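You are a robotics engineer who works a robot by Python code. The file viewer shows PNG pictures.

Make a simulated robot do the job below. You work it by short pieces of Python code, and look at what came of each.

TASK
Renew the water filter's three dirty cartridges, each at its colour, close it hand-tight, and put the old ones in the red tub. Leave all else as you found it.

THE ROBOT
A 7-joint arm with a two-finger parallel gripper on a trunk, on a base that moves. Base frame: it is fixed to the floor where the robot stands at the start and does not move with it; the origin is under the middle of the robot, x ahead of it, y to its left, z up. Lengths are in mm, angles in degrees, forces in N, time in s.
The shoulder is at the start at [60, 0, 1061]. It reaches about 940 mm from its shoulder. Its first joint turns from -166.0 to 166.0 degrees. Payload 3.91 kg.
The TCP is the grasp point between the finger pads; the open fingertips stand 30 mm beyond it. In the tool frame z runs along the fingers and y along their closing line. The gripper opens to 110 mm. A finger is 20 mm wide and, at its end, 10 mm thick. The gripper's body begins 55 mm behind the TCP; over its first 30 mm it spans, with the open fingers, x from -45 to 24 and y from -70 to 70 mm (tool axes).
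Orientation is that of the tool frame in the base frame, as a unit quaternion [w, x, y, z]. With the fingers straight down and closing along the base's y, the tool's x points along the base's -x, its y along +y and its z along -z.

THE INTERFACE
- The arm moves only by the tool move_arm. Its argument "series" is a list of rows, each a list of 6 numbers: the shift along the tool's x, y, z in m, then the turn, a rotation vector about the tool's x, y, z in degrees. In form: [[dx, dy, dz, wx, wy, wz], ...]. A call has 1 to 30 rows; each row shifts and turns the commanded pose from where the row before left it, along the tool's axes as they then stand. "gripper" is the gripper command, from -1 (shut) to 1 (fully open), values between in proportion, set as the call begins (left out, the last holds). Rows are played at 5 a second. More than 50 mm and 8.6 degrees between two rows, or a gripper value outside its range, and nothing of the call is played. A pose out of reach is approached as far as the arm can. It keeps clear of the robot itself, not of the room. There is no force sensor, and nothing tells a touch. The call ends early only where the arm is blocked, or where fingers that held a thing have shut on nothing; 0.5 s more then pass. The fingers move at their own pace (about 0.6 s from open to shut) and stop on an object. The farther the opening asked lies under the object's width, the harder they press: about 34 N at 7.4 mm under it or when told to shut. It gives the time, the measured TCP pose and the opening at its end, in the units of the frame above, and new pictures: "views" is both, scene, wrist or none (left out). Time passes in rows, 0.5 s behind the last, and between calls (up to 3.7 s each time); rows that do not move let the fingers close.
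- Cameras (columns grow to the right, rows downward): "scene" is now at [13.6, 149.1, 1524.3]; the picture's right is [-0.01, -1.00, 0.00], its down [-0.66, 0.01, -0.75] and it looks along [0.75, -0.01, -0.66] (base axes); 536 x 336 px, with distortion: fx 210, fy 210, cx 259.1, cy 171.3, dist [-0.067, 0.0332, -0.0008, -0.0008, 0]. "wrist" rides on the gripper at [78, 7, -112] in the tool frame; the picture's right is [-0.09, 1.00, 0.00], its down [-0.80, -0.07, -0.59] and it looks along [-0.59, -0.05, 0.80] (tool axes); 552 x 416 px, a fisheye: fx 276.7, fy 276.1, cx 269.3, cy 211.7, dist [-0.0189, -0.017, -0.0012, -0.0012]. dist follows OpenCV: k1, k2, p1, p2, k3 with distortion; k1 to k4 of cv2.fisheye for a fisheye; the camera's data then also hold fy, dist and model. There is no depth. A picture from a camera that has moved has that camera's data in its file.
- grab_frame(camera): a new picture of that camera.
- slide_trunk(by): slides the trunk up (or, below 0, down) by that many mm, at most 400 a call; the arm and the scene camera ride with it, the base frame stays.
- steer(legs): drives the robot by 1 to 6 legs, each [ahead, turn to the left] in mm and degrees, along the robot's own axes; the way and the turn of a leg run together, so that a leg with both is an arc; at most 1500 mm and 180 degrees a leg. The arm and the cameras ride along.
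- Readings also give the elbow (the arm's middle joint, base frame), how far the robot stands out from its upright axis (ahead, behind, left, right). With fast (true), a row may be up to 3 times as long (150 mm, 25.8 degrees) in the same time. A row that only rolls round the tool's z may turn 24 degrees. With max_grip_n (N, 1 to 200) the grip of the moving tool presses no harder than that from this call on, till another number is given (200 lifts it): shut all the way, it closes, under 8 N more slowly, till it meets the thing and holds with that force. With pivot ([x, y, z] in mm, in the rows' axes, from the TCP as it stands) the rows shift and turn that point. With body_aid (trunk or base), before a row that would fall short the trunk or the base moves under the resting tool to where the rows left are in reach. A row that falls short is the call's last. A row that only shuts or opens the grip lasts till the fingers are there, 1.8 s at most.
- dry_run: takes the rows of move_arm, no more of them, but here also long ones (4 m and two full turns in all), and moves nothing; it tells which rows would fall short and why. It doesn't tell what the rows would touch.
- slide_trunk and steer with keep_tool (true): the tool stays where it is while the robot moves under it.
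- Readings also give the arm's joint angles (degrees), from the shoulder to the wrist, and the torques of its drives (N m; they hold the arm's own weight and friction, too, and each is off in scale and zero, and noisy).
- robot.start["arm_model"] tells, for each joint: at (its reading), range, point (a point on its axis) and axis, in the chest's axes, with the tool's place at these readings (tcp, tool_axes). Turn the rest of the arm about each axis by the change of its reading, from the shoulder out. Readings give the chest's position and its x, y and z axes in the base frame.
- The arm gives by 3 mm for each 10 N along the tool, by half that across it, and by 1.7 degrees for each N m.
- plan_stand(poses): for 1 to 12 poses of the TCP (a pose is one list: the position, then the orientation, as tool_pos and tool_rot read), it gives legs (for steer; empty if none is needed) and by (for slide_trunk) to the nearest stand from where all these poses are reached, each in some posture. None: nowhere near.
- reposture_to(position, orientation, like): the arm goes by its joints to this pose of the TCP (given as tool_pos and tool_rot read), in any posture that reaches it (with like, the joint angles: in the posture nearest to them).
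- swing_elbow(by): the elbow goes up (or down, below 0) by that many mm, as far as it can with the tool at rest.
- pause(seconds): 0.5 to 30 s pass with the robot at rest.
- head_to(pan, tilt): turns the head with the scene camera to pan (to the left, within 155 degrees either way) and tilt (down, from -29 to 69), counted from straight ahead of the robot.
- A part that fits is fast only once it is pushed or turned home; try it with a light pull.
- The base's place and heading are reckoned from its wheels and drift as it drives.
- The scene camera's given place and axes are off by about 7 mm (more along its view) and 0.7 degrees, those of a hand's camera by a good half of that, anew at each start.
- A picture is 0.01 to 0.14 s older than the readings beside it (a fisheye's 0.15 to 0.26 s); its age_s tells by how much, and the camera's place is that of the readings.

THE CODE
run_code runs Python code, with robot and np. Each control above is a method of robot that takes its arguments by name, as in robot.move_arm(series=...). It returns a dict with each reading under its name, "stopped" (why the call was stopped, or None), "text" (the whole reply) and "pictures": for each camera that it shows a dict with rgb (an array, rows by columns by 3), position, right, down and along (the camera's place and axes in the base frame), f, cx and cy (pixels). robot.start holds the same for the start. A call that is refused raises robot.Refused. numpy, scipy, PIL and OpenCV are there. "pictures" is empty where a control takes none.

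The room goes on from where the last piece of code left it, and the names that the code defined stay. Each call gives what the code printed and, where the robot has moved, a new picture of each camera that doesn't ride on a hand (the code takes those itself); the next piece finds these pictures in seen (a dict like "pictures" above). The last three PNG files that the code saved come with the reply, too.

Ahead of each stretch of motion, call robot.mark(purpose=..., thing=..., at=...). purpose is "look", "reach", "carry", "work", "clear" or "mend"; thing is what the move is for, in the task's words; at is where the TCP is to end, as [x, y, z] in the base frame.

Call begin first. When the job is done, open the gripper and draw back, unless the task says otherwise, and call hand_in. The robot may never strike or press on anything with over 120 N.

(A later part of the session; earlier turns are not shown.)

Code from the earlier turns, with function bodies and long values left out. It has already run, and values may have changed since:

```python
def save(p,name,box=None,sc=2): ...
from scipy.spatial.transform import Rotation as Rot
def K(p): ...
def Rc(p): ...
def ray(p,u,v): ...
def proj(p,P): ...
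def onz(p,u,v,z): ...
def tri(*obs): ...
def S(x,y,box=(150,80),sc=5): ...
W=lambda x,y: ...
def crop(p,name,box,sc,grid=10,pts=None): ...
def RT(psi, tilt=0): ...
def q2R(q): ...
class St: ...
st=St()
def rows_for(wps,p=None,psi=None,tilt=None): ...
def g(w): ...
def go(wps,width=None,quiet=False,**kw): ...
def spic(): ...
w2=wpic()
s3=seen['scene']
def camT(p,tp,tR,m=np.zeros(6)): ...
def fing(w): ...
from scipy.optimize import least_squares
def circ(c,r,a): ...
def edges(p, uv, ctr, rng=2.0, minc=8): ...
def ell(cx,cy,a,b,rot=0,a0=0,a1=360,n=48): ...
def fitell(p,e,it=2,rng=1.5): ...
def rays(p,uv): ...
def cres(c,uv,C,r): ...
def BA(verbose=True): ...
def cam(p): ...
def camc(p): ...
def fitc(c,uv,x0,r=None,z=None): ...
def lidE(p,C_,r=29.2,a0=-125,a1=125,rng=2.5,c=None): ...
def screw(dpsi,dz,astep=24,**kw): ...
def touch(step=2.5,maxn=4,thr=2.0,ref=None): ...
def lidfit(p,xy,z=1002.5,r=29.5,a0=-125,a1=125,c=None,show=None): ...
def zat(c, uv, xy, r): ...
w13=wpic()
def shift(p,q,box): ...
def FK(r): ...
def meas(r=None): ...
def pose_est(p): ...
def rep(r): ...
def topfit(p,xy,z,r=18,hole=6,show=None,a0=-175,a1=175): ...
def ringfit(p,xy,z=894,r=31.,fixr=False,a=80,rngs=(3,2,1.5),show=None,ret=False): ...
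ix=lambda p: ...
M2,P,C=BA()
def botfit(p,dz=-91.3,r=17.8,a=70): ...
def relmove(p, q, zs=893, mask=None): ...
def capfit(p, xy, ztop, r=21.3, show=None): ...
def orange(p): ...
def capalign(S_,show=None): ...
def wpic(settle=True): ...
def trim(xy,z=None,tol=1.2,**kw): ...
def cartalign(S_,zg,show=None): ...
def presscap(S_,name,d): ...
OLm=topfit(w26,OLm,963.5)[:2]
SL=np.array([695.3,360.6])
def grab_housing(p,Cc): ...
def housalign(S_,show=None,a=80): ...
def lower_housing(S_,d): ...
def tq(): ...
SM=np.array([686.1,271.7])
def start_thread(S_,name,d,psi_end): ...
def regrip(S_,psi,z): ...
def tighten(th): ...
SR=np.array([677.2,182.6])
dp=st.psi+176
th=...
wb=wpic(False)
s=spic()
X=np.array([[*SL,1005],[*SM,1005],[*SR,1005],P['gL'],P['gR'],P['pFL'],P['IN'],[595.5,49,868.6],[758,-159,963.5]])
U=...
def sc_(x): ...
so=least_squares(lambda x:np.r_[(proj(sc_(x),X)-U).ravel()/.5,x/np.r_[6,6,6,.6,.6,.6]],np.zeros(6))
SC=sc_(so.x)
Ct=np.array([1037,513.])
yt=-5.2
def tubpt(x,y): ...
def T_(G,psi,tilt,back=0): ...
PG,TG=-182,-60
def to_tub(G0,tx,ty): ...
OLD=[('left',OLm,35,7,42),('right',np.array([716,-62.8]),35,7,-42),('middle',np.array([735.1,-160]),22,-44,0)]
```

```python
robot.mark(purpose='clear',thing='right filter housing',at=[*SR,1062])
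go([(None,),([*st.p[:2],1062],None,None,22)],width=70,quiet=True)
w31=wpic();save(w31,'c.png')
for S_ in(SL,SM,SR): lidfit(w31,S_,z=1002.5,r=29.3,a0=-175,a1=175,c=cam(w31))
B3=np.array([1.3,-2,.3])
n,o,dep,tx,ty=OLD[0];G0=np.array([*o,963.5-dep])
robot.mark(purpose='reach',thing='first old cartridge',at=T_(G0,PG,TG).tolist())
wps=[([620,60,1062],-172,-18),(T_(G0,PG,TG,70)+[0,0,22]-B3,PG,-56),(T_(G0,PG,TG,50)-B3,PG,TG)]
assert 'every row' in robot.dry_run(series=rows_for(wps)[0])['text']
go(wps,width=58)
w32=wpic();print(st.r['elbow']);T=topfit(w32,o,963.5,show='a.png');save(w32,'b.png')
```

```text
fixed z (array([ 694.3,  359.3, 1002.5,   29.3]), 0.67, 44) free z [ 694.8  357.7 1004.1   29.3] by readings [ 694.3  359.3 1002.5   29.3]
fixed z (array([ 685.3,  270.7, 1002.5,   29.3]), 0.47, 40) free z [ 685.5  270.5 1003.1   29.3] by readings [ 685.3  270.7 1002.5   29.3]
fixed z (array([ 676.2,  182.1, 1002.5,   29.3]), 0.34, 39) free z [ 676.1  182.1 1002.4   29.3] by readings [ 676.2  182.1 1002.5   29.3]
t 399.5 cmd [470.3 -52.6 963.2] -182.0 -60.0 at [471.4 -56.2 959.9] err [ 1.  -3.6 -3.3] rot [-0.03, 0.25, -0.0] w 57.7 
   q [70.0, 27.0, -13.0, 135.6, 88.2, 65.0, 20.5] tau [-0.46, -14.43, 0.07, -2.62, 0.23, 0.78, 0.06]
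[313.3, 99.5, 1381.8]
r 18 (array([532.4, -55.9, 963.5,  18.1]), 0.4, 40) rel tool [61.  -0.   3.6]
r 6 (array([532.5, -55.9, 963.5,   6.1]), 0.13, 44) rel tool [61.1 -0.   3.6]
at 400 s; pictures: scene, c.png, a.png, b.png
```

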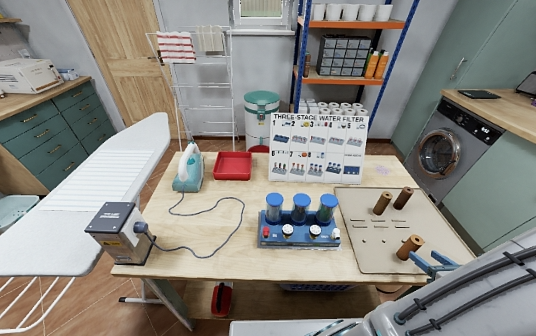

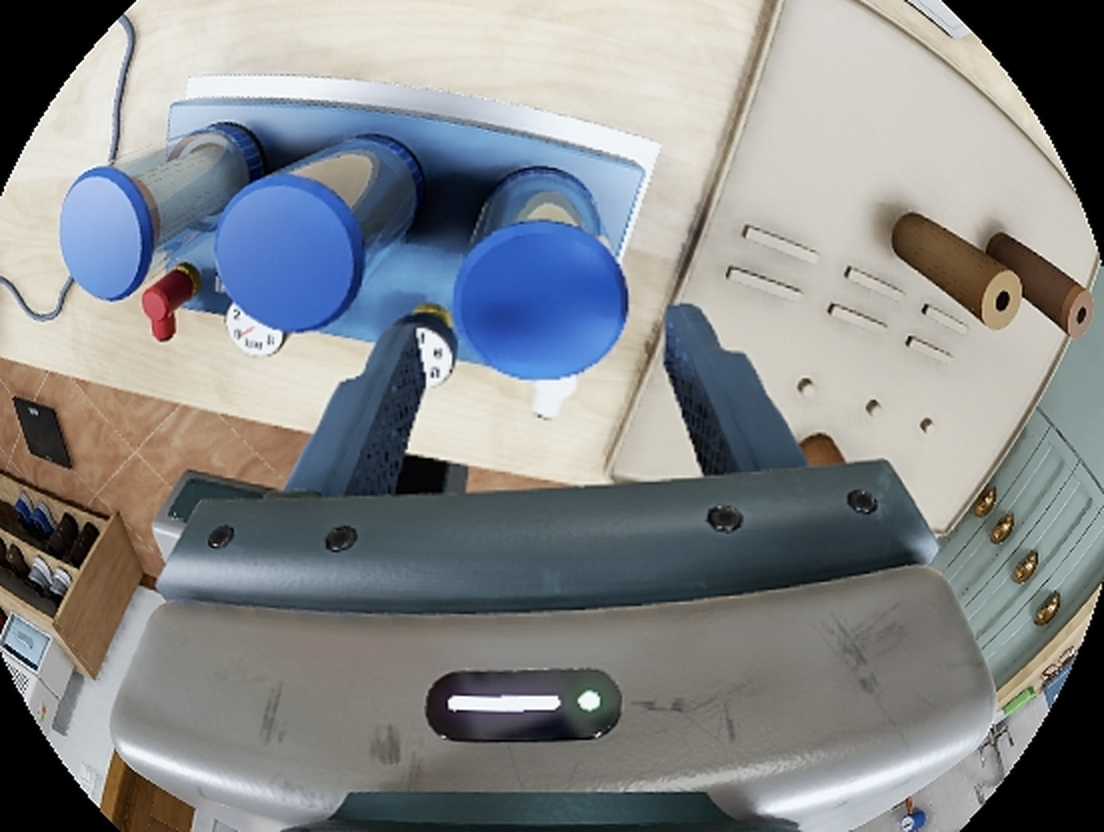

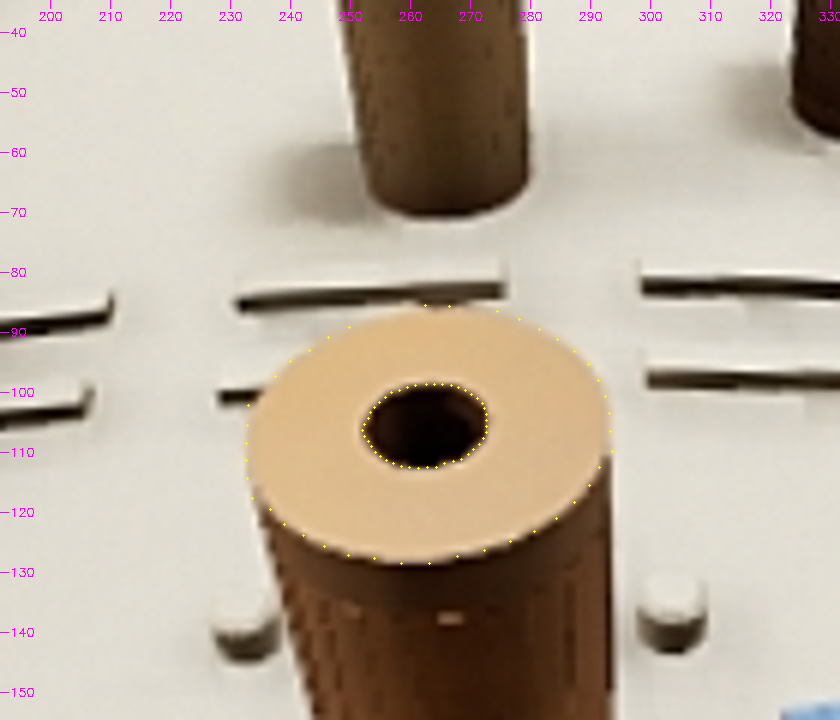

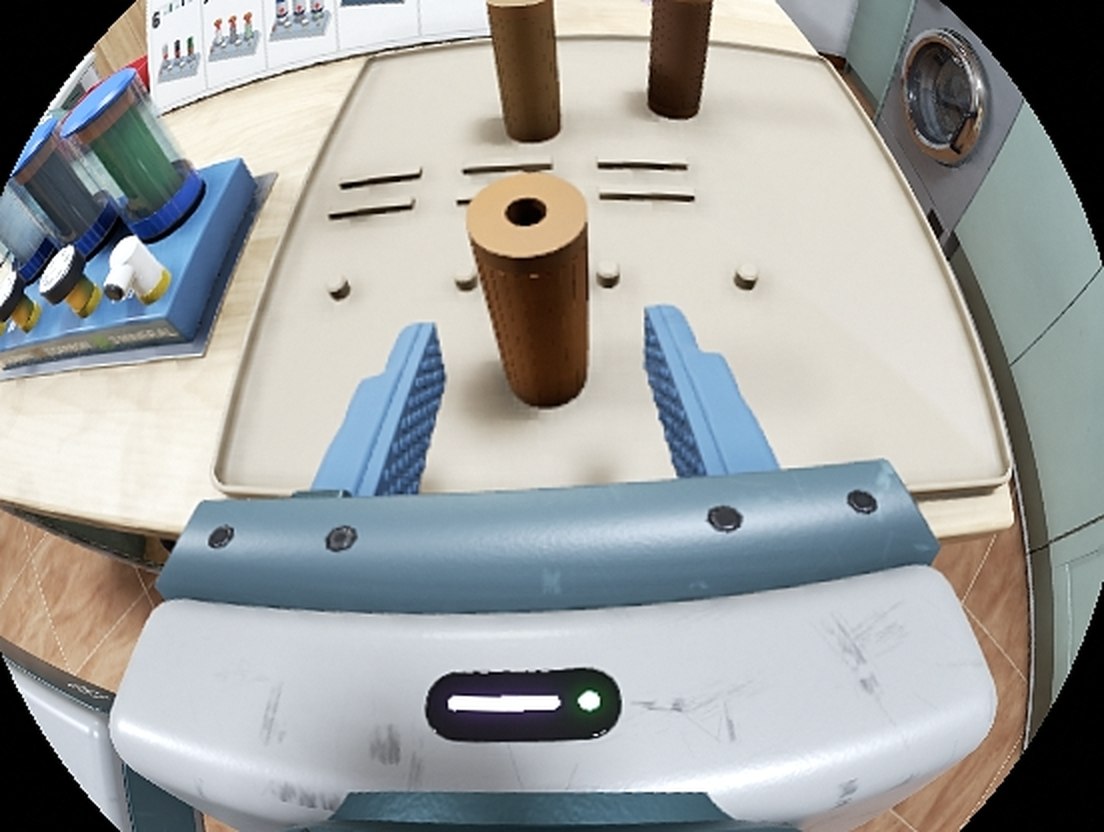

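```python
def side_grip(T,dep):
    G0=np.array([*T[:2],963.5-dep]);goal=T_(G0,PG,TG);e=(meas()-st.p)*.6+B3*.4
    go([(T_(G0,PG,TG,6)-e,None,None,16)],quiet=True)
    e=meas()-st.p
    go([(goal-e,)],quiet=True)
    go([(None,)],width=0)
    assert 31<st.r['gripper_width']<38
    off=RT(PG,TG).T@(G0-meas());print('G in tool',off);return G0,off
G0,off=side_grip(T,dep)
robot.mark(purpose='carry',thing='first old cartridge',at=T_([*tubpt(tx,ty),881],yt,30).tolist())
wps=to_tub(G0,tx,ty)
t=robot.dry_run(series=rows_for(wps[:5])[0])['text'];print(t);assert 'every row' in t
go(wps[:4]+[(T_([880,510,1030],-28,19),-28,19)])
w33=wpic();print(st.r['elbow'])
tubc=np.array([[*tubpt(x,y),z] for z in(903,) for x,y in[(u,v) for u in(-85,85) for v in np.linspace(-85,85,12)]+[(v,u) for u in(-85,85) for v in np.linspace(-85,85,12)]])
crop(w33,'a.png',(60,0,500,270),3,grid=20,pts=proj(cam(w33),tubc))
```

```text
t 402.6 cmd [513.3 -53.8 939.9] -182.0 -60.0 at [514.2 -56.6 938.2] err [ 0.9 -2.8 -1.8] rot [0.01, 0.25, 0.15] w 34.2 
   q [66.0, 30.8, -9.7, 134.3, 96.0, 62.0, 18.1] tau [-0.3, -14.78, 0.3, -2.88, 0.24, 0.85, 0.01]
G in tool [ 0.7 -1.3 20.6]
every row is in reach
t 408.2 cmd [ 874.3  513.1 1048.9] -28.0 19.0 at [ 876.5  507.9 1047.4] err [ 2.2 -5.2 -1.5] rot [0.03, 0.13, -0.05] w 34.2 
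   q [-16.7, 39.5, 17.7, 73.1, -30.6, 60.8, 67.5] tau [0.26, -22.5, 2.42, -7.38, -0.24, -0.22, 0.02]
[522.8, 368.0, 1333.2]
at 409 s; pictures: scene, a.png
```

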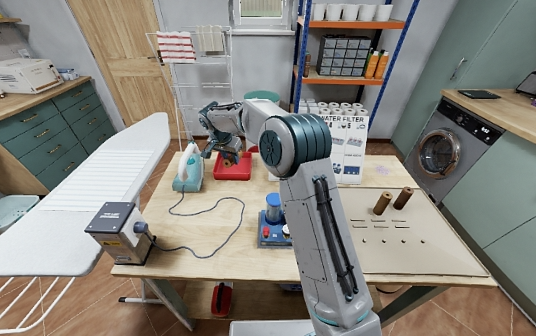

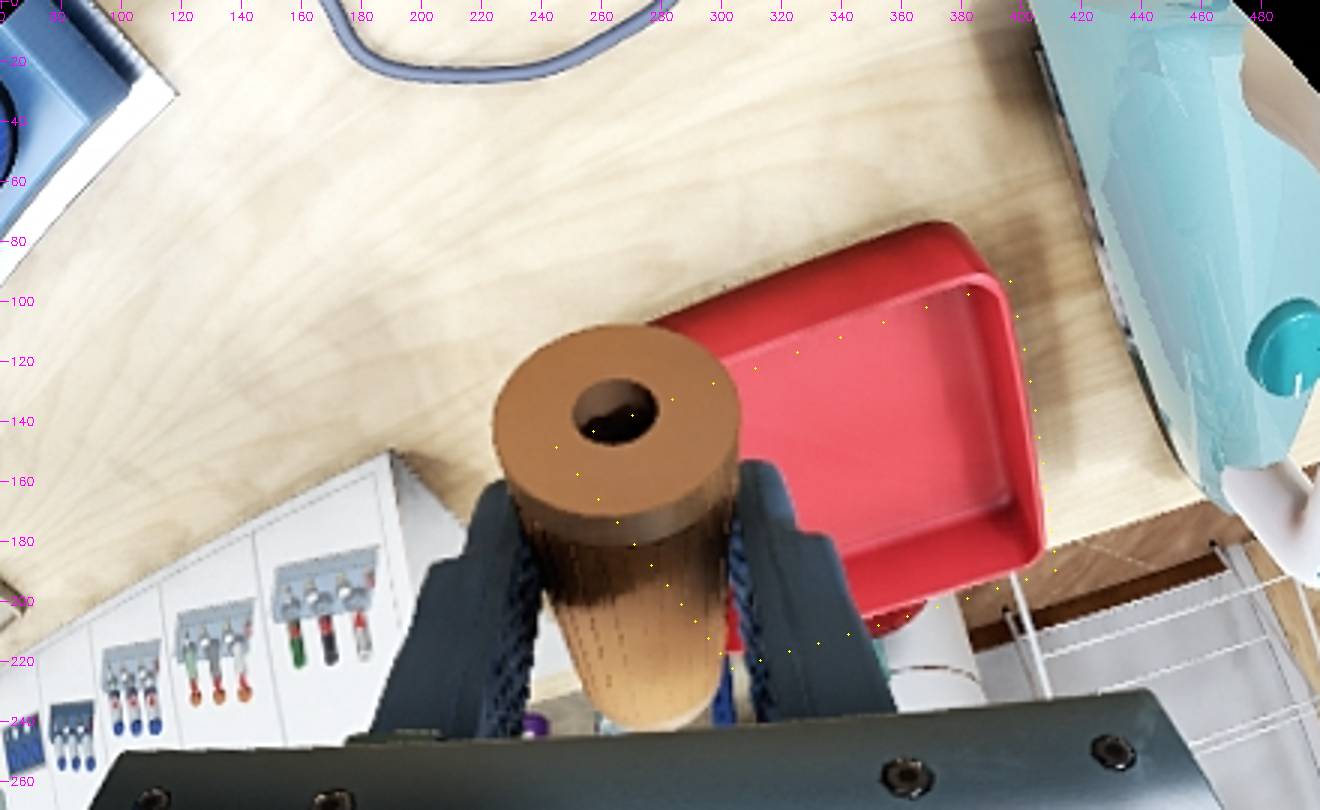

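```python
c=cam(w33);Rt=Rot.from_euler('z',yt,degrees=True).as_matrix()[:2,:2]
tl=lambda p_:Rt.T@(p_[:2]-Ct)
print('plateBL',onz(c,118.5,31,861.5),P['pBL'])
for z in(858,860,863): print(z,'bottom near',tl(onz(c,330,87,z)),tl(onz(c,285,104,z)),'floor far',tl(onz(c,365,176,z)),'floor left',tl(onz(c,391,140,z)),'w2 near',tl(onz(cam(w2),477,60,z)),'w2 right',tl(onz(cam(w2),500,119,z)),'w2 floor far',tl(onz(cam(w2),527,110,z)))
for z in(893,897,901): print(z,'rim near',tl(onz(c,340,104,z)),'far',tl(onz(c,370,198,z)),'left',tl(onz(c,403,140,z)),'| w2 near',tl(onz(cam(w2),494,68,z)),'right',tl(onz(cam(w2),506,120,z)),'far',tl(onz(cam(w2),540,123,z)),'| scene near',tl(onz(SC,232,173,z)),'far',tl(onz(SC,235,151.2,z)),'L',tl(onz(SC,215,162,z)),'R',tl(onz(SC,251,163,z)))
print(tri((c,390,91.5),(cam(w13),507.5,243),(SC,213,172.3)),tri((c,406,186),(cam(w13),477.3,295),(SC,218.5,151)))
```

```text
plateBL [756.9 408.8 861.5] [755.9 409.6 860.3]
858 bottom near [-88.8  23.3] [-89.4 -31.7] floor far [78.9 24.3] floor left [21.9 75.9] w2 near [-88.7 -31.5] w2 right [  8.  -93.1] w2 floor far [ 77.6 -38.6]
860 bottom near [-90.1  23.3] [-90.7 -31.3] floor far [76.5 24.3] floor left [19.9 75.5] w2 near [-90.3 -32.1] w2 right [  5.8 -93.3] w2 floor far [ 75.  -39.1]
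863 bottom near [-91.9  23.4] [-92.5 -30.6] floor far [72.8 24.3] floor left [16.8 75. ] w2 near [-92.8 -32.9] w2 right [  2.5 -93.6] w2 floor far [ 71.  -39.8]
893 rim near [-86.9  26.4] far [88.4 21.7] left [-7.7 84.7] | w2 near [-81.2 -32.6] right [-15.7 -90.8] far [ 89.2 -44.6] | scene near [-74.   -2.7] far [97.5  1.5] L [ 5.8 89.7] R [  0.6 -86.2]
897 rim near [-89.7  26.4] far [82.5 21.8] left [-11.9  83.7] | w2 near [-85.  -33.8] right [-20.4 -91.2] far [ 83.2 -45.6] | scene near [-78.5  -3.5] far [91.9  0.6] L [ 0.8 88.2] R [ -4.4 -86.5]
901 rim near [-92.6  26.5] far [76.7 21.9] left [-16.1  82.7] | w2 near [-88.8 -34.9] right [-25.1 -91.6] far [ 77.2 -46.7] | scene near [-83.1  -4.4] far [86.3 -0.3] L [-4.3 86.8] R [ -9.4 -86.8]
(array([959.3, 600.7, 901.4]), [2.4, 1.5, 3.7]) (array([1127.2,  586.8,  898.1]), [3.7, 2.2, 5.4])
at 409 s; pictures: none, as the robot has not moved
```

```python
Ct=tubpt(-5,-5.5);B4=np.array([2,-4,-1.])
q=tubpt(5,42)
wps=[(T_([q[0]-45,q[1],985],yt-5,27)-B4,yt-5,27),(T_([*q,940],yt,30)-B4,yt,30,32),(T_([*q,922],yt,30)-B4,)]
assert 'every row' in robot.dry_run(series=rows_for(wps+[(T_([*q,876],yt,30)-B4,)])[0])['text']
go(wps)
Gm=lambda:meas()+q2R(st.r['tool_rot'])@off
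def lay(q):
    d=q-Gm()[:2];print('G',Gm(),tl(Gm()),st.r['elbow']);t0=st.r['joint torques'][1]
    go([(st.p+[*d,905-Gm()[2]],),(st.p+[*d,890-Gm()[2]],),(st.p+[*d,882.5-Gm()[2]],None,None,4)])
    print('G',Gm(),tl(Gm()));return t0
t0=lay(q)
w34=wpic(False);save(w34,'a.png')
```

```text
t 410.4 cmd [1028.3  554.3  940.3] -5.2 30.0 at [1030.2  551.4  939. ] err [ 1.8 -2.8 -1.3] rot [0.04, 0.06, -0.25] w 34.2 
   q [-19.3, 69.1, 20.0, 36.2, -39.2, 52.7, 42.2] tau [0.18, -28.35, 2.36, -7.93, -0.24, -0.46, 0.02]
G [1039.7  549.2  920.8] [ 4.4 41.8] [612.7, 411.7, 1160.7]
t 411.6 cmd [1029.   554.4  902. ] -5.2 30.0 at [1031.3  552.   900.4] err [ 2.3 -2.4 -1.6] rot [0.04, 0.06, -0.25] w 34.2 
   q [-19.6, 71.8, 18.7, 36.8, -39.6, 49.4, 43.7] tau [-0.51, -28.23, 2.15, -7.47, -0.35, -0.49, 0.09]
G [1040.8  549.8  882.2] [ 5.4 42.5]
at 412 s; pictures: scene, a.png
```

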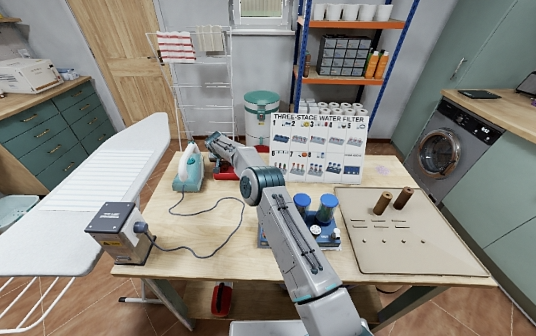

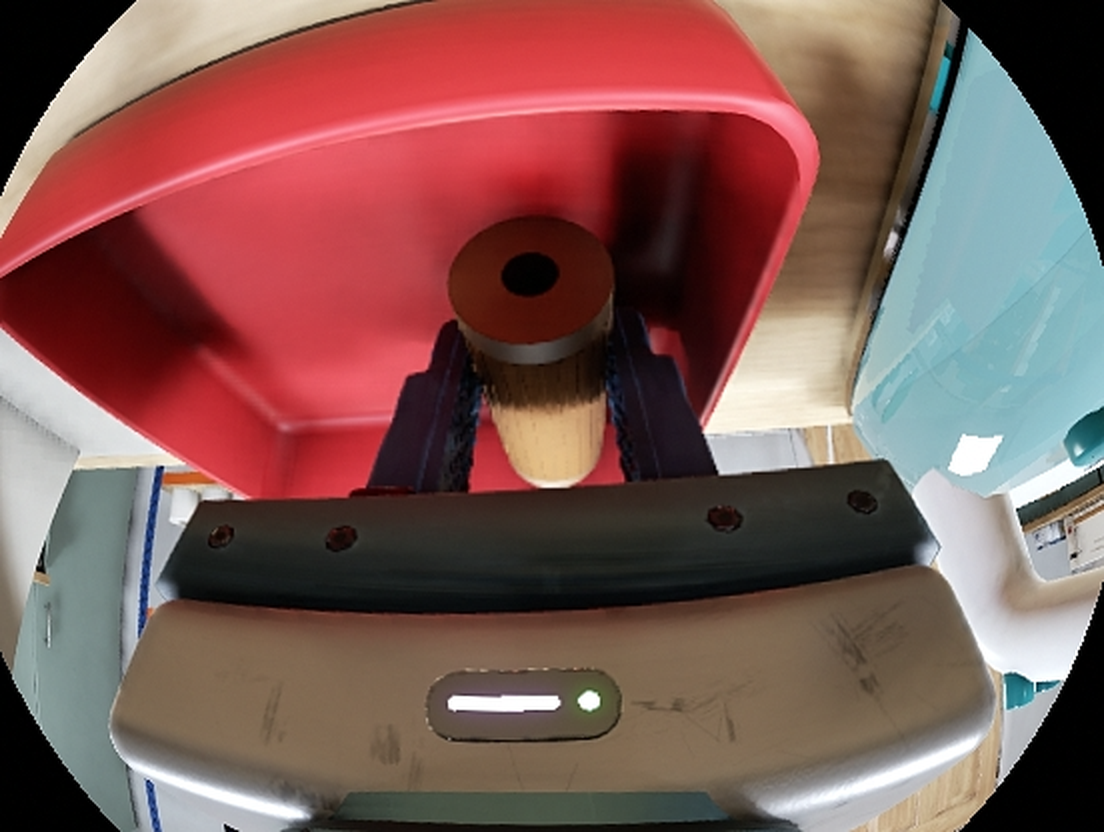

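```python
ok=touch(2,3,1.6);print(ok,Gm());assert ok
zG=Gm()[2]
def leave(name,q):
    robot.mark(purpose='clear',thing=name,at=T_([q[0]-45,q[1],985],yt-5,27).tolist())
    go([(None,),(st.p+[-3,0,12],),(st.p+[-12,0,50],None,None,20),(T_([q[0]-45,max(q[1],490),985],yt-5,27)-B4,yt-5,27)],width=42,quiet=True)
def to_tray(k,name):
    n,o,dep,tx,ty=OLD[k];G0=np.array([*o,963.5-dep])
    robot.mark(purpose='reach',thing=name,at=T_(G0,PG,TG).tolist())
    wps=[(T_([880,510,1030],-28,19),-28,19),(T_([785,440,1060],-45,10),-45,10),(T_([675,150,1065],-110,-23),-110,-23),(T_(G0,PG,-56,70)+[0,0,22]-B3,-176,-56),(T_(G0,PG,TG,50)-B3,PG,TG)]
    rows=rows_for(wps)[0];print(len(rows));t=robot.dry_run(series=rows[:30])['text'];assert 'every row' in t,t
    go(wps,width=58)
    p=wpic();T=topfit(p,o,963.5);assert np.linalg.norm(T[:2]-o)<5;return p,T
leave('first old cartridge',q)
w35=wpic(False);save(w35,'a.png')
w36,T=to_tray(1,'second old cartridge');save(w36,'b.png')
```

```text
t 412.2 cmd [1029.   554.4  900. ] -5.2 30.0 at [1030.3  551.7  899.7] err [ 1.3 -2.7 -0.2] rot [0.06, -0.05, -0.36] w 34.2 
   q [-19.6, 71.6, 18.5, 37.4, -39.7, 49.0, 44.1] tau [-0.82, -26.05, 1.85, -6.83, -0.2, -0.45, 0.07]
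True [1039.8  549.5  881.6]
25
t 419.5 cmd [654.1 -58.7 963.2] -182.0 -60.0 at [653.4 -59.5 964.6] err [-0.7 -0.8  1.4] rot [-0.12, 0.1, -0.32] w 58.2 
   q [58.3, 30.6, 3.7, 124.5, 107.1, 47.2, 26.8] tau [-0.92, -16.11, 1.37, -4.65, 0.45, 0.74, 0.01]
r 18 (array([717.8, -62.8, 963.5,  18.2]), 0.4, 42) rel tool [64.  -2.8 -0.4]
r 6 (array([717.9, -62.8, 963.5,   6.1]), 0.16, 44) rel tool [64.2 -2.8 -0.4]
at 420 s; pictures: scene, a.png, b.png
```

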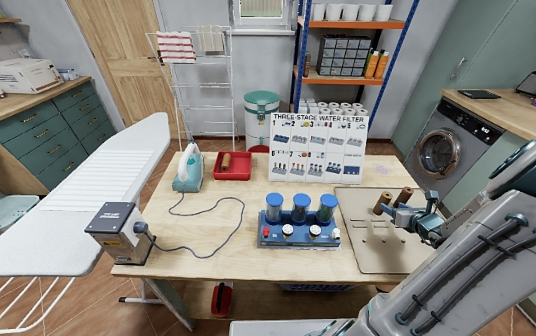

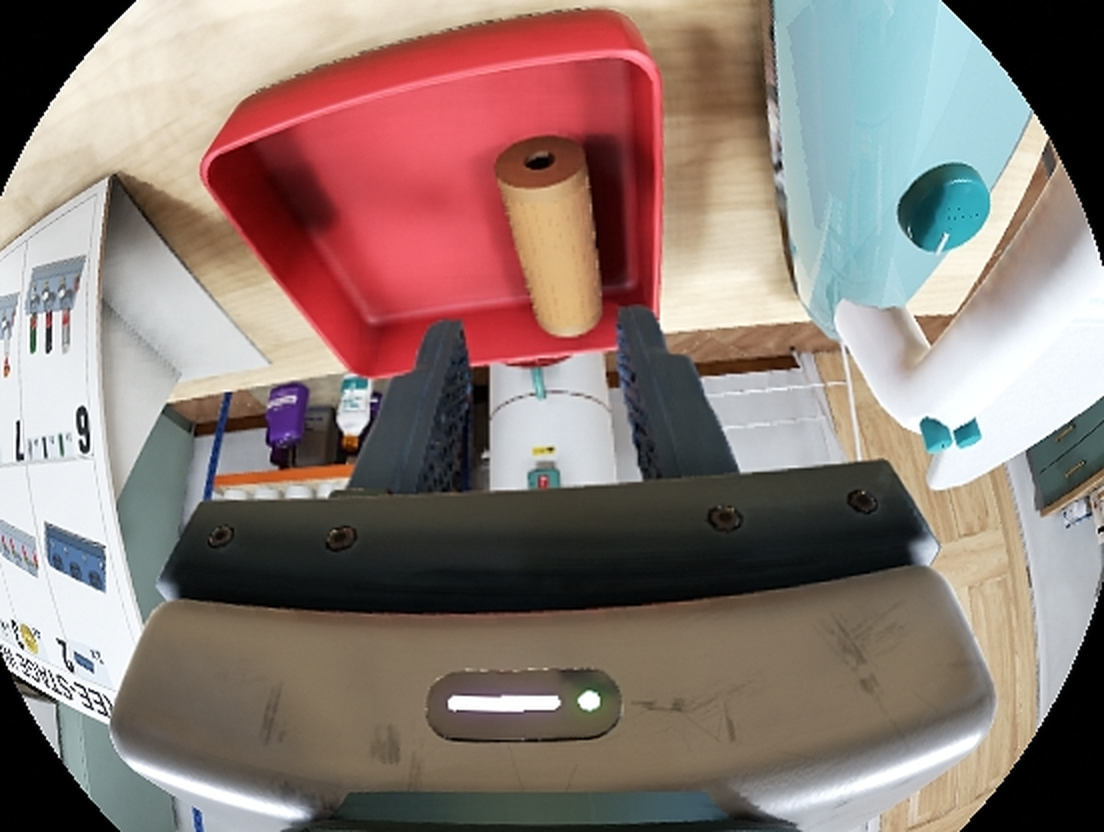

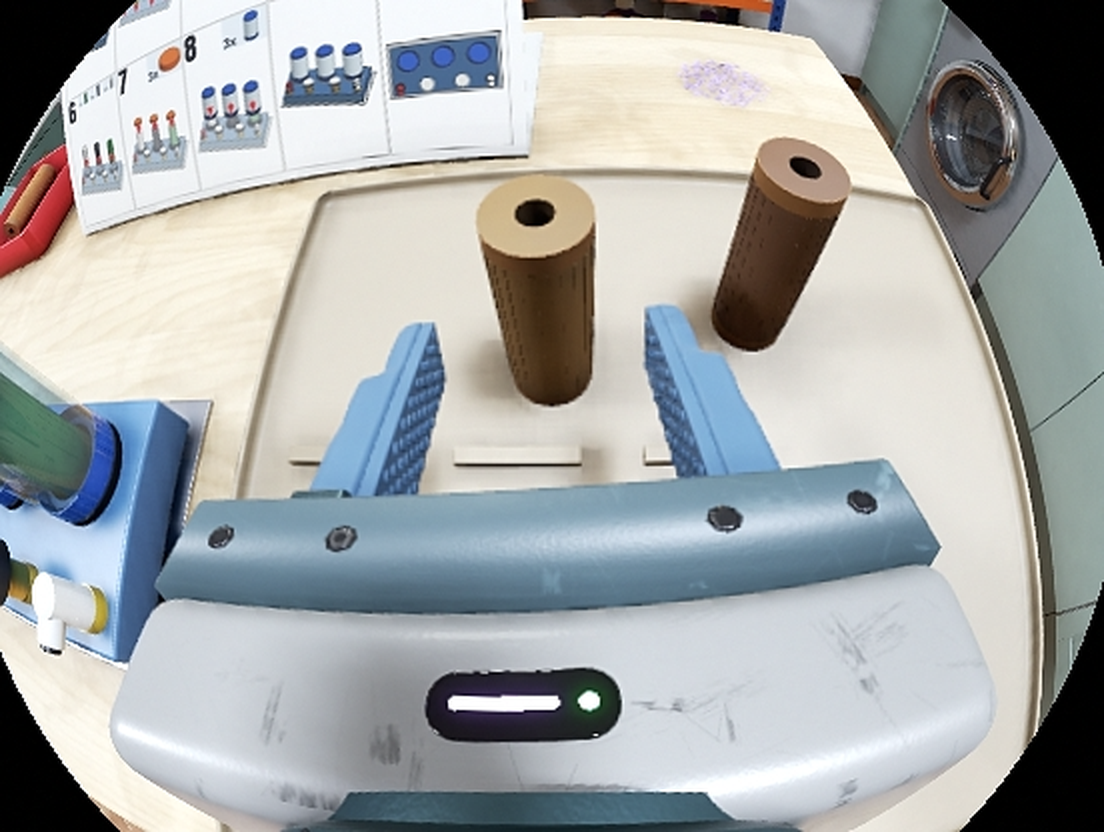

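```python
def carry_to_tub(G0,q,name):
    robot.mark(purpose='carry',thing=name,at=T_([*q,881],yt,30).tolist())
    wps=to_tub(G0,0,0)[:4]+[(T_([880,500,1030],-28,19),-28,19),(T_([q[0]-40,max(q[1],485),985],yt-5,27)-B4,yt-5,27),(T_([*q,945],yt,30)-B4,yt,30,32)]
    t=robot.dry_run(series=rows_for([(w[0],w[1],w[2],90,16) for w in wps])[0])['text'];assert 'every row' in t,t
    go(wps)
G0,off=side_grip(T-[.8,0,0],35)
q=tubpt(5,-42)
carry_to_tub(G0,q,'second old cartridge')
w37=wpic()
tubc=np.array([[*tubpt(x,y),898] for x,y in[(u,v) for u in(-86,86) for v in np.linspace(-85,85,12)]+[(v,u) for u in(-86,86) for v in np.linspace(-85,85,12)]])
crop(w37,'a.png',(0,0,552,416),2.2,grid=40,pts=proj(cam(w37),tubc));print(tl(Gm()))
```

```text
t 422.2 cmd [698.6 -60.8 938.6] -182.0 -60.0 at [698.7 -62.8 938. ] err [ 0.1 -2.  -0.6] rot [-0.17, 0.26, -0.22] w 35.1 
   q [54.4, 36.5, 4.9, 119.1, 112.4, 44.6, 24.7] tau [-0.24, -17.97, 1.63, -4.5, 0.28, 0.82, 0.03]
G in tool [ 0.9 -0.6 20.6]
t 428.7 cmd [1020.7  470.6  963.3] -5.2 30.0 at [1021.6  466.4  961.9] err [ 0.9 -4.2 -1.4] rot [-0.05, 0.07, 0.08] w 35.1 
   q [-9.4, 59.1, 21.8, 54.0, -40.3, 45.3, 41.0] tau [-0.29, -26.21, 2.58, -7.42, -0.38, -0.63, 0.04]
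[  3.5 -42.8]
at 429 s; pictures: scene, a.png
```

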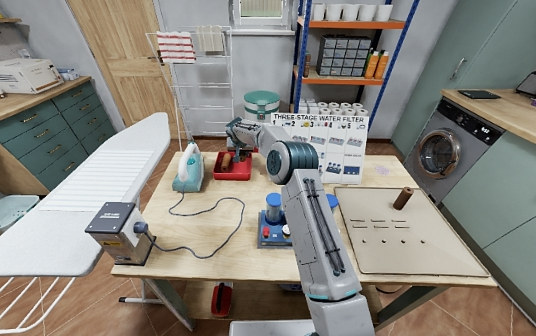

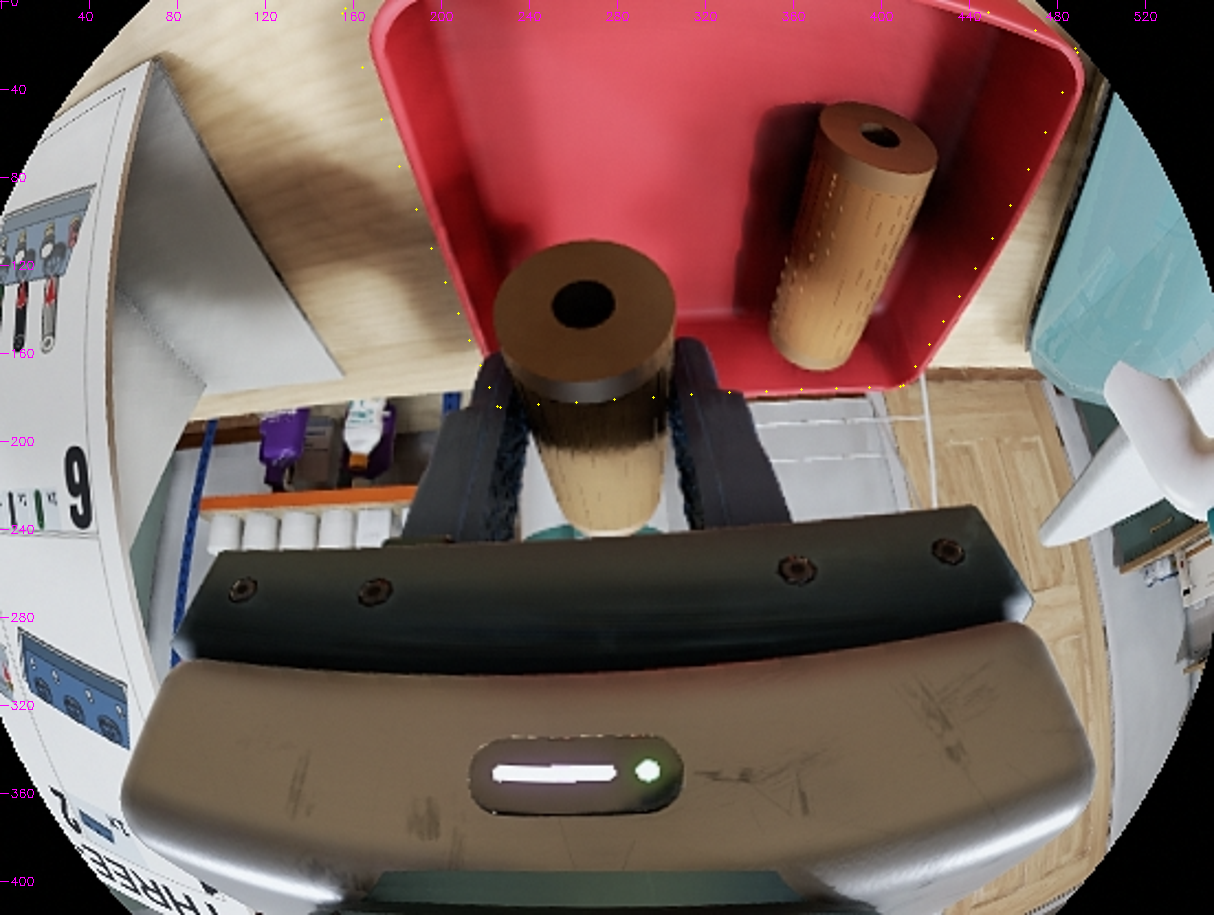

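```python
y1=tl(onz(cam(w37),398.5,61,881.5));print(y1,tl(onz(cam(w37),196,90,898)))
q=tubpt(5,-39.5)
def lay(q):
    d=q-Gm()[:2];z=Gm()[2]
    go([(st.p+[*d,920-z],),(st.p+[*d,892-z],None,None,14),(st.p+[*d,882-z],None,None,3.5)])
    ok=touch(1.8,3,1.5);print(ok,Gm(),tl(Gm()));assert ok and Gm()[2]<885
lay(q)
leave('second old cartridge',q)
w38=wpic(False);save(w38,'a.png')
w39,T=to_tray(2,'third old cartridge');save(w39,'b.png')
```

```text
[-30.4  42.4] [-25.9 -80.8]
t 430.6 cmd [1022.5  473.7  901.7] -5.2 30.0 at [1025.9  470.6  899.8] err [ 3.3 -3.2 -1.9] rot [-0.17, -0.04, 0.05] w 35.1 
   q [-10.9, 64.0, 18.9, 54.0, -41.4, 40.1, 43.8] tau [-0.09, -26.54, 2.81, -6.95, -0.25, -0.5, -0.03]
t 431.0 cmd [1022.5  473.7  899.9] -5.2 30.0 at [1025.8  470.1  899.5] err [ 3.2 -3.6 -0.3] rot [-0.07, -0.3, 0.08] w 35.1 
   q [-10.9, 63.9, 18.7, 54.3, -41.6, 39.7, 44.1] tau [-1.01, -23.97, 2.25, -5.52, -0.16, -0.34, 0.05]
True [1035.3  468.6  881.3] [  7.3 -38.8]
25
t 438.4 cmd [ 673.2 -155.9  976.2] -182.0 -60.0 at [ 674.3 -159.5  976.6] err [ 1.  -3.6  0.4] rot [-0.01, 0.25, -0.26] w 58.0 
   q [63.5, 38.2, 5.8, 104.8, 91.0, 45.6, 44.0] tau [-0.38, -19.49, 1.9, -5.49, 0.55, 0.54, 0.03]
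r 18 (array([ 735.5, -159.2,  963.5,   18.1]), 0.38, 42) rel tool [ 60.8  -0.8 -13. ]
r 6 (array([ 735.8, -159.2,  963.5,    6.1]), 0.13, 44) rel tool [ 61.1  -0.7 -13. ]
at 439 s; pictures: scene, a.png, b.png
```

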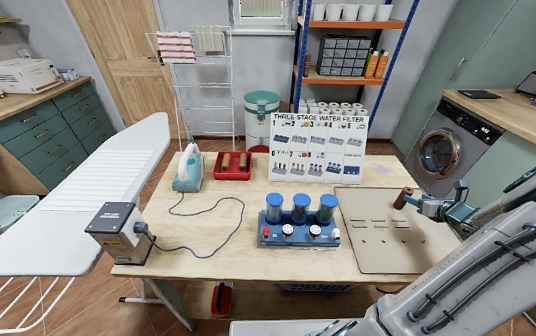

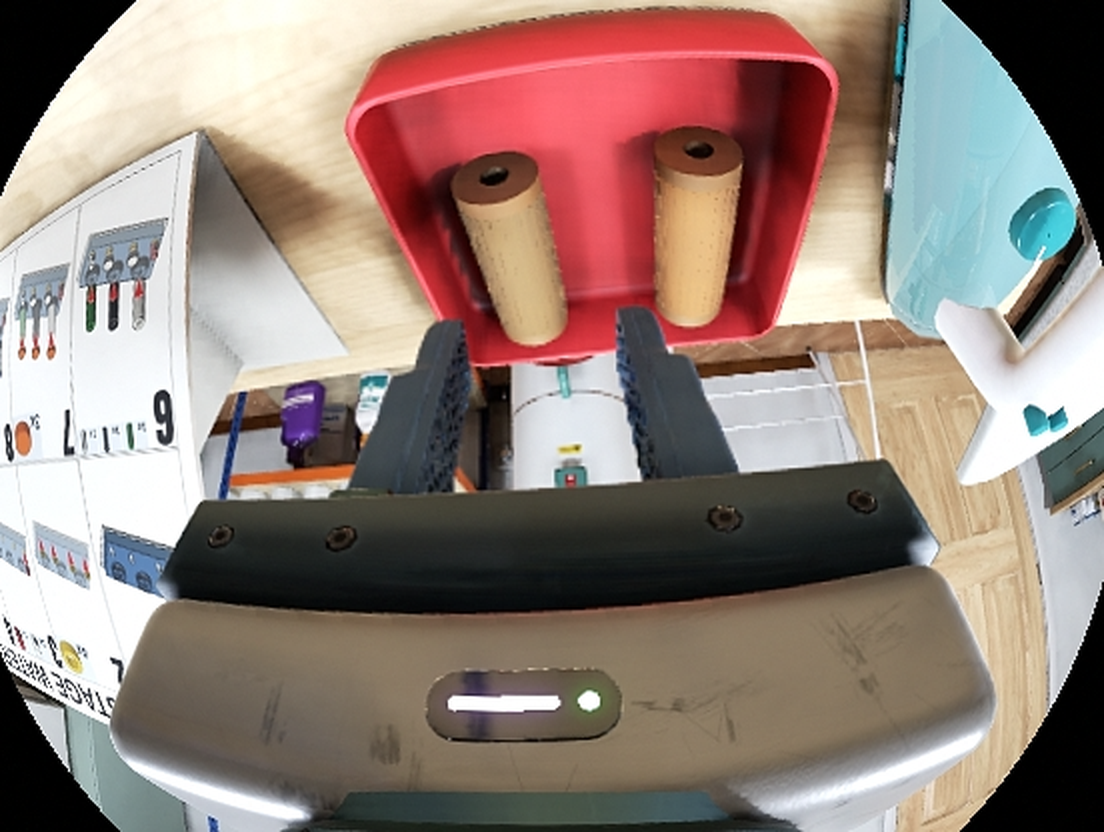

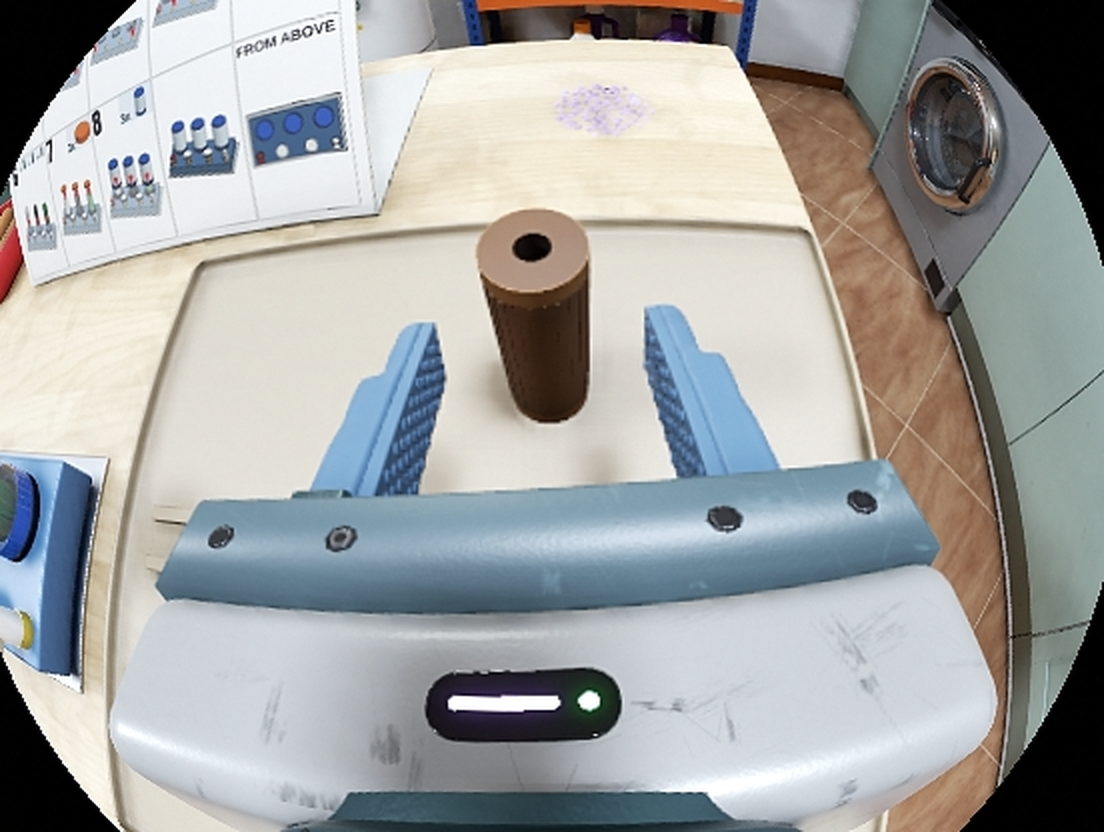

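```python
G0,off=side_grip(T,22)
q=tubpt(-46,1.8)
robot.mark(purpose='carry',thing='third old cartridge',at=T_([*q,881],yt,30).tolist())
wps=to_tub(G0,0,0)[:2]+[(T_([690,150,1104],-105,-21),-105,-21),(T_([785,445,1082],-45,10),-45,10),(T_([870,505,1035],-28,19),-28,19),(T_([q[0]-35,q[1],985],yt-5,27)-B4,yt-5,27),(T_([*q,935],yt,30)-B4,yt,30,32)]
t=robot.dry_run(series=rows_for([(w[0],w[1],w[2],90,16) for w in wps])[0])['text'];assert 'every row' in t,t
go(wps)
w40=wpic();crop(w40,'a.png',(100,0,450,260),3.5,grid=20,pts=proj(cam(w40),np.r_[tubc,[[*tubpt(-30.4,42.4),881.5],[*tubpt(-27.7,-38.8),881.5]]]));print(tl(Gm()))
```

```text
t 441.1 cmd [ 716.2 -156.1  952.9] -182.0 -60.0 at [ 717.7 -158.3  952.2] err [ 1.5 -2.1 -0.7] rot [-0.02, 0.1, -0.26] w 34.7 
   q [60.3, 43.1, 7.3, 100.6, 94.7, 42.4, 42.3] tau [-0.22, -20.26, 1.87, -5.55, 0.34, 0.59, 0.05]
G in tool [-0.3  0.3 21. ]
t 447.6 cmd [973.9 518.8 953.3] -5.2 30.0 at [973.9 516.8 949.9] err [ 0.  -2.  -3.5] rot [-0.19, -0.04, -0.31] w 34.7 
   q [-14.1, 54.0, 19.6, 66.0, -44.8, 41.0, 53.6] tau [-0.43, -25.34, 2.53, -7.27, -0.37, -0.54, 0.07]
[-47.6   3. ]
at 448 s; pictures: scene, a.png
```

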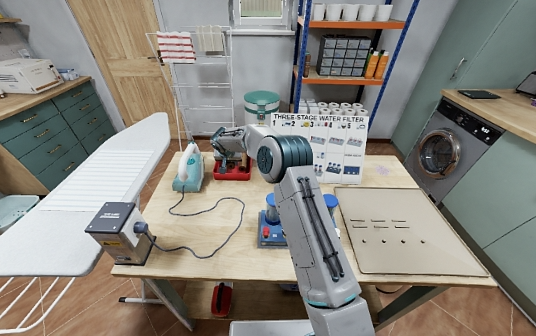

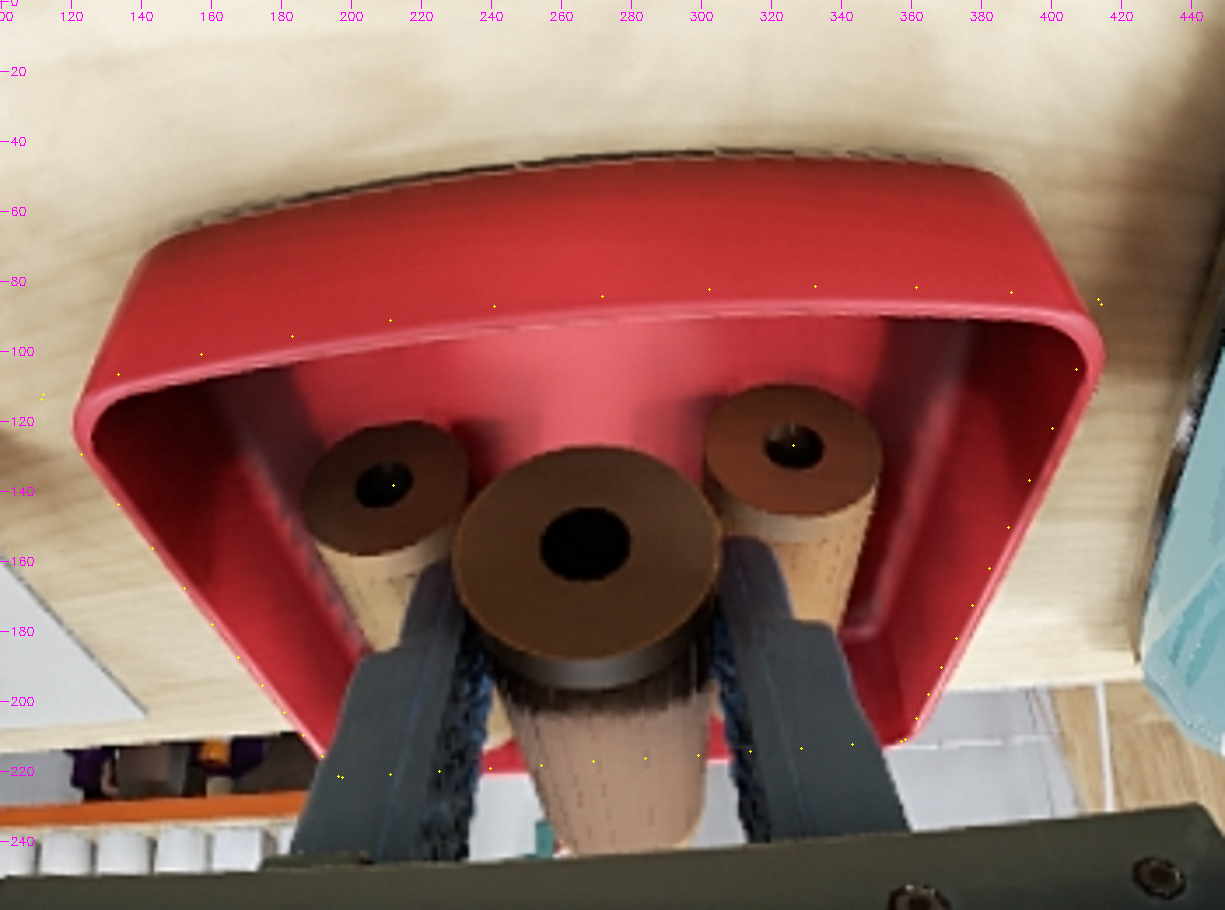

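```python
q=tubpt(-45.8,1)
lay(q)
robot.mark(purpose='clear',thing='third old cartridge',at=[620,300,1100])
go([(None,),(st.p+[-2,0,12],),(st.p+[-8,0,52],None,None,20),(T_([q[0]-25,q[1],985],yt,28)-B4,yt,28)],width=42,quiet=True)
w41=wpic(False)
wps=[([830,465,1090],yt,26),([620,300,1100],yt,15)]
t=robot.dry_run(series=rows_for(wps)[0])['text'];print(t);assert 'every row' in t
go(wps,width=110)
w42=wpic();s=spic()
save(w41,'a.png');save(w42,'b.png',None,2.5);crop(s,'c.png',(70,100,440,290),3.6,grid=0)
```

```text
t 449.8 cmd [975.5 516.7 904. ] -5.2 30.0 at [978.7 513.6 901.9] err [ 3.2 -3.1 -2. ] rot [-0.27, -0.04, -0.45] w 34.7 
   q [-15.1, 57.9, 17.0, 66.0, -46.1, 36.9, 55.7] tau [-0.34, -26.38, 2.75, -7.47, -0.35, -0.47, 0.05]
t 450.4 cmd [975.5 516.7 902.2] -5.2 30.0 at [977.6 513.4 899.1] err [ 2.  -3.3 -3. ] rot [-0.27, -0.04, -0.45] w 34.7 
   q [-15.1, 58.0, 16.8, 66.2, -46.1, 36.7, 55.9] tau [-0.03, -25.89, 2.96, -7.26, -0.26, -0.38, 0.0]
t 450.8 cmd [975.5 516.7 900.4] -5.2 30.0 at [977.7 513.4 899.2] err [ 2.2 -3.3 -1.1] rot [-0.02, -0.05, -0.5] w 34.7 
   q [-15.1, 58.0, 16.8, 66.2, -46.1, 36.5, 55.9] tau [-0.01, -23.47, 1.99, -6.32, -0.26, -0.33, 0.05]
True [988.4 512.7 881.3] [-43.3   0.8]
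every row is in reach
t 455.6 cmd [ 620.  300. 1100.] -5.2 15.0 at [ 621.3  296.7 1098.5] err [ 1.3 -3.3 -1.5] rot [0.26, -0.09, -0.32] w 109.6 
   q [19.8, -8.9, 21.9, 128.8, 3.4, 44.4, 2.3] tau [-0.59, -5.24, 0.5, -7.4, -0.05, -0.28, 0.07]
at 456 s; pictures: scene, a.png, b.png, c.png
```

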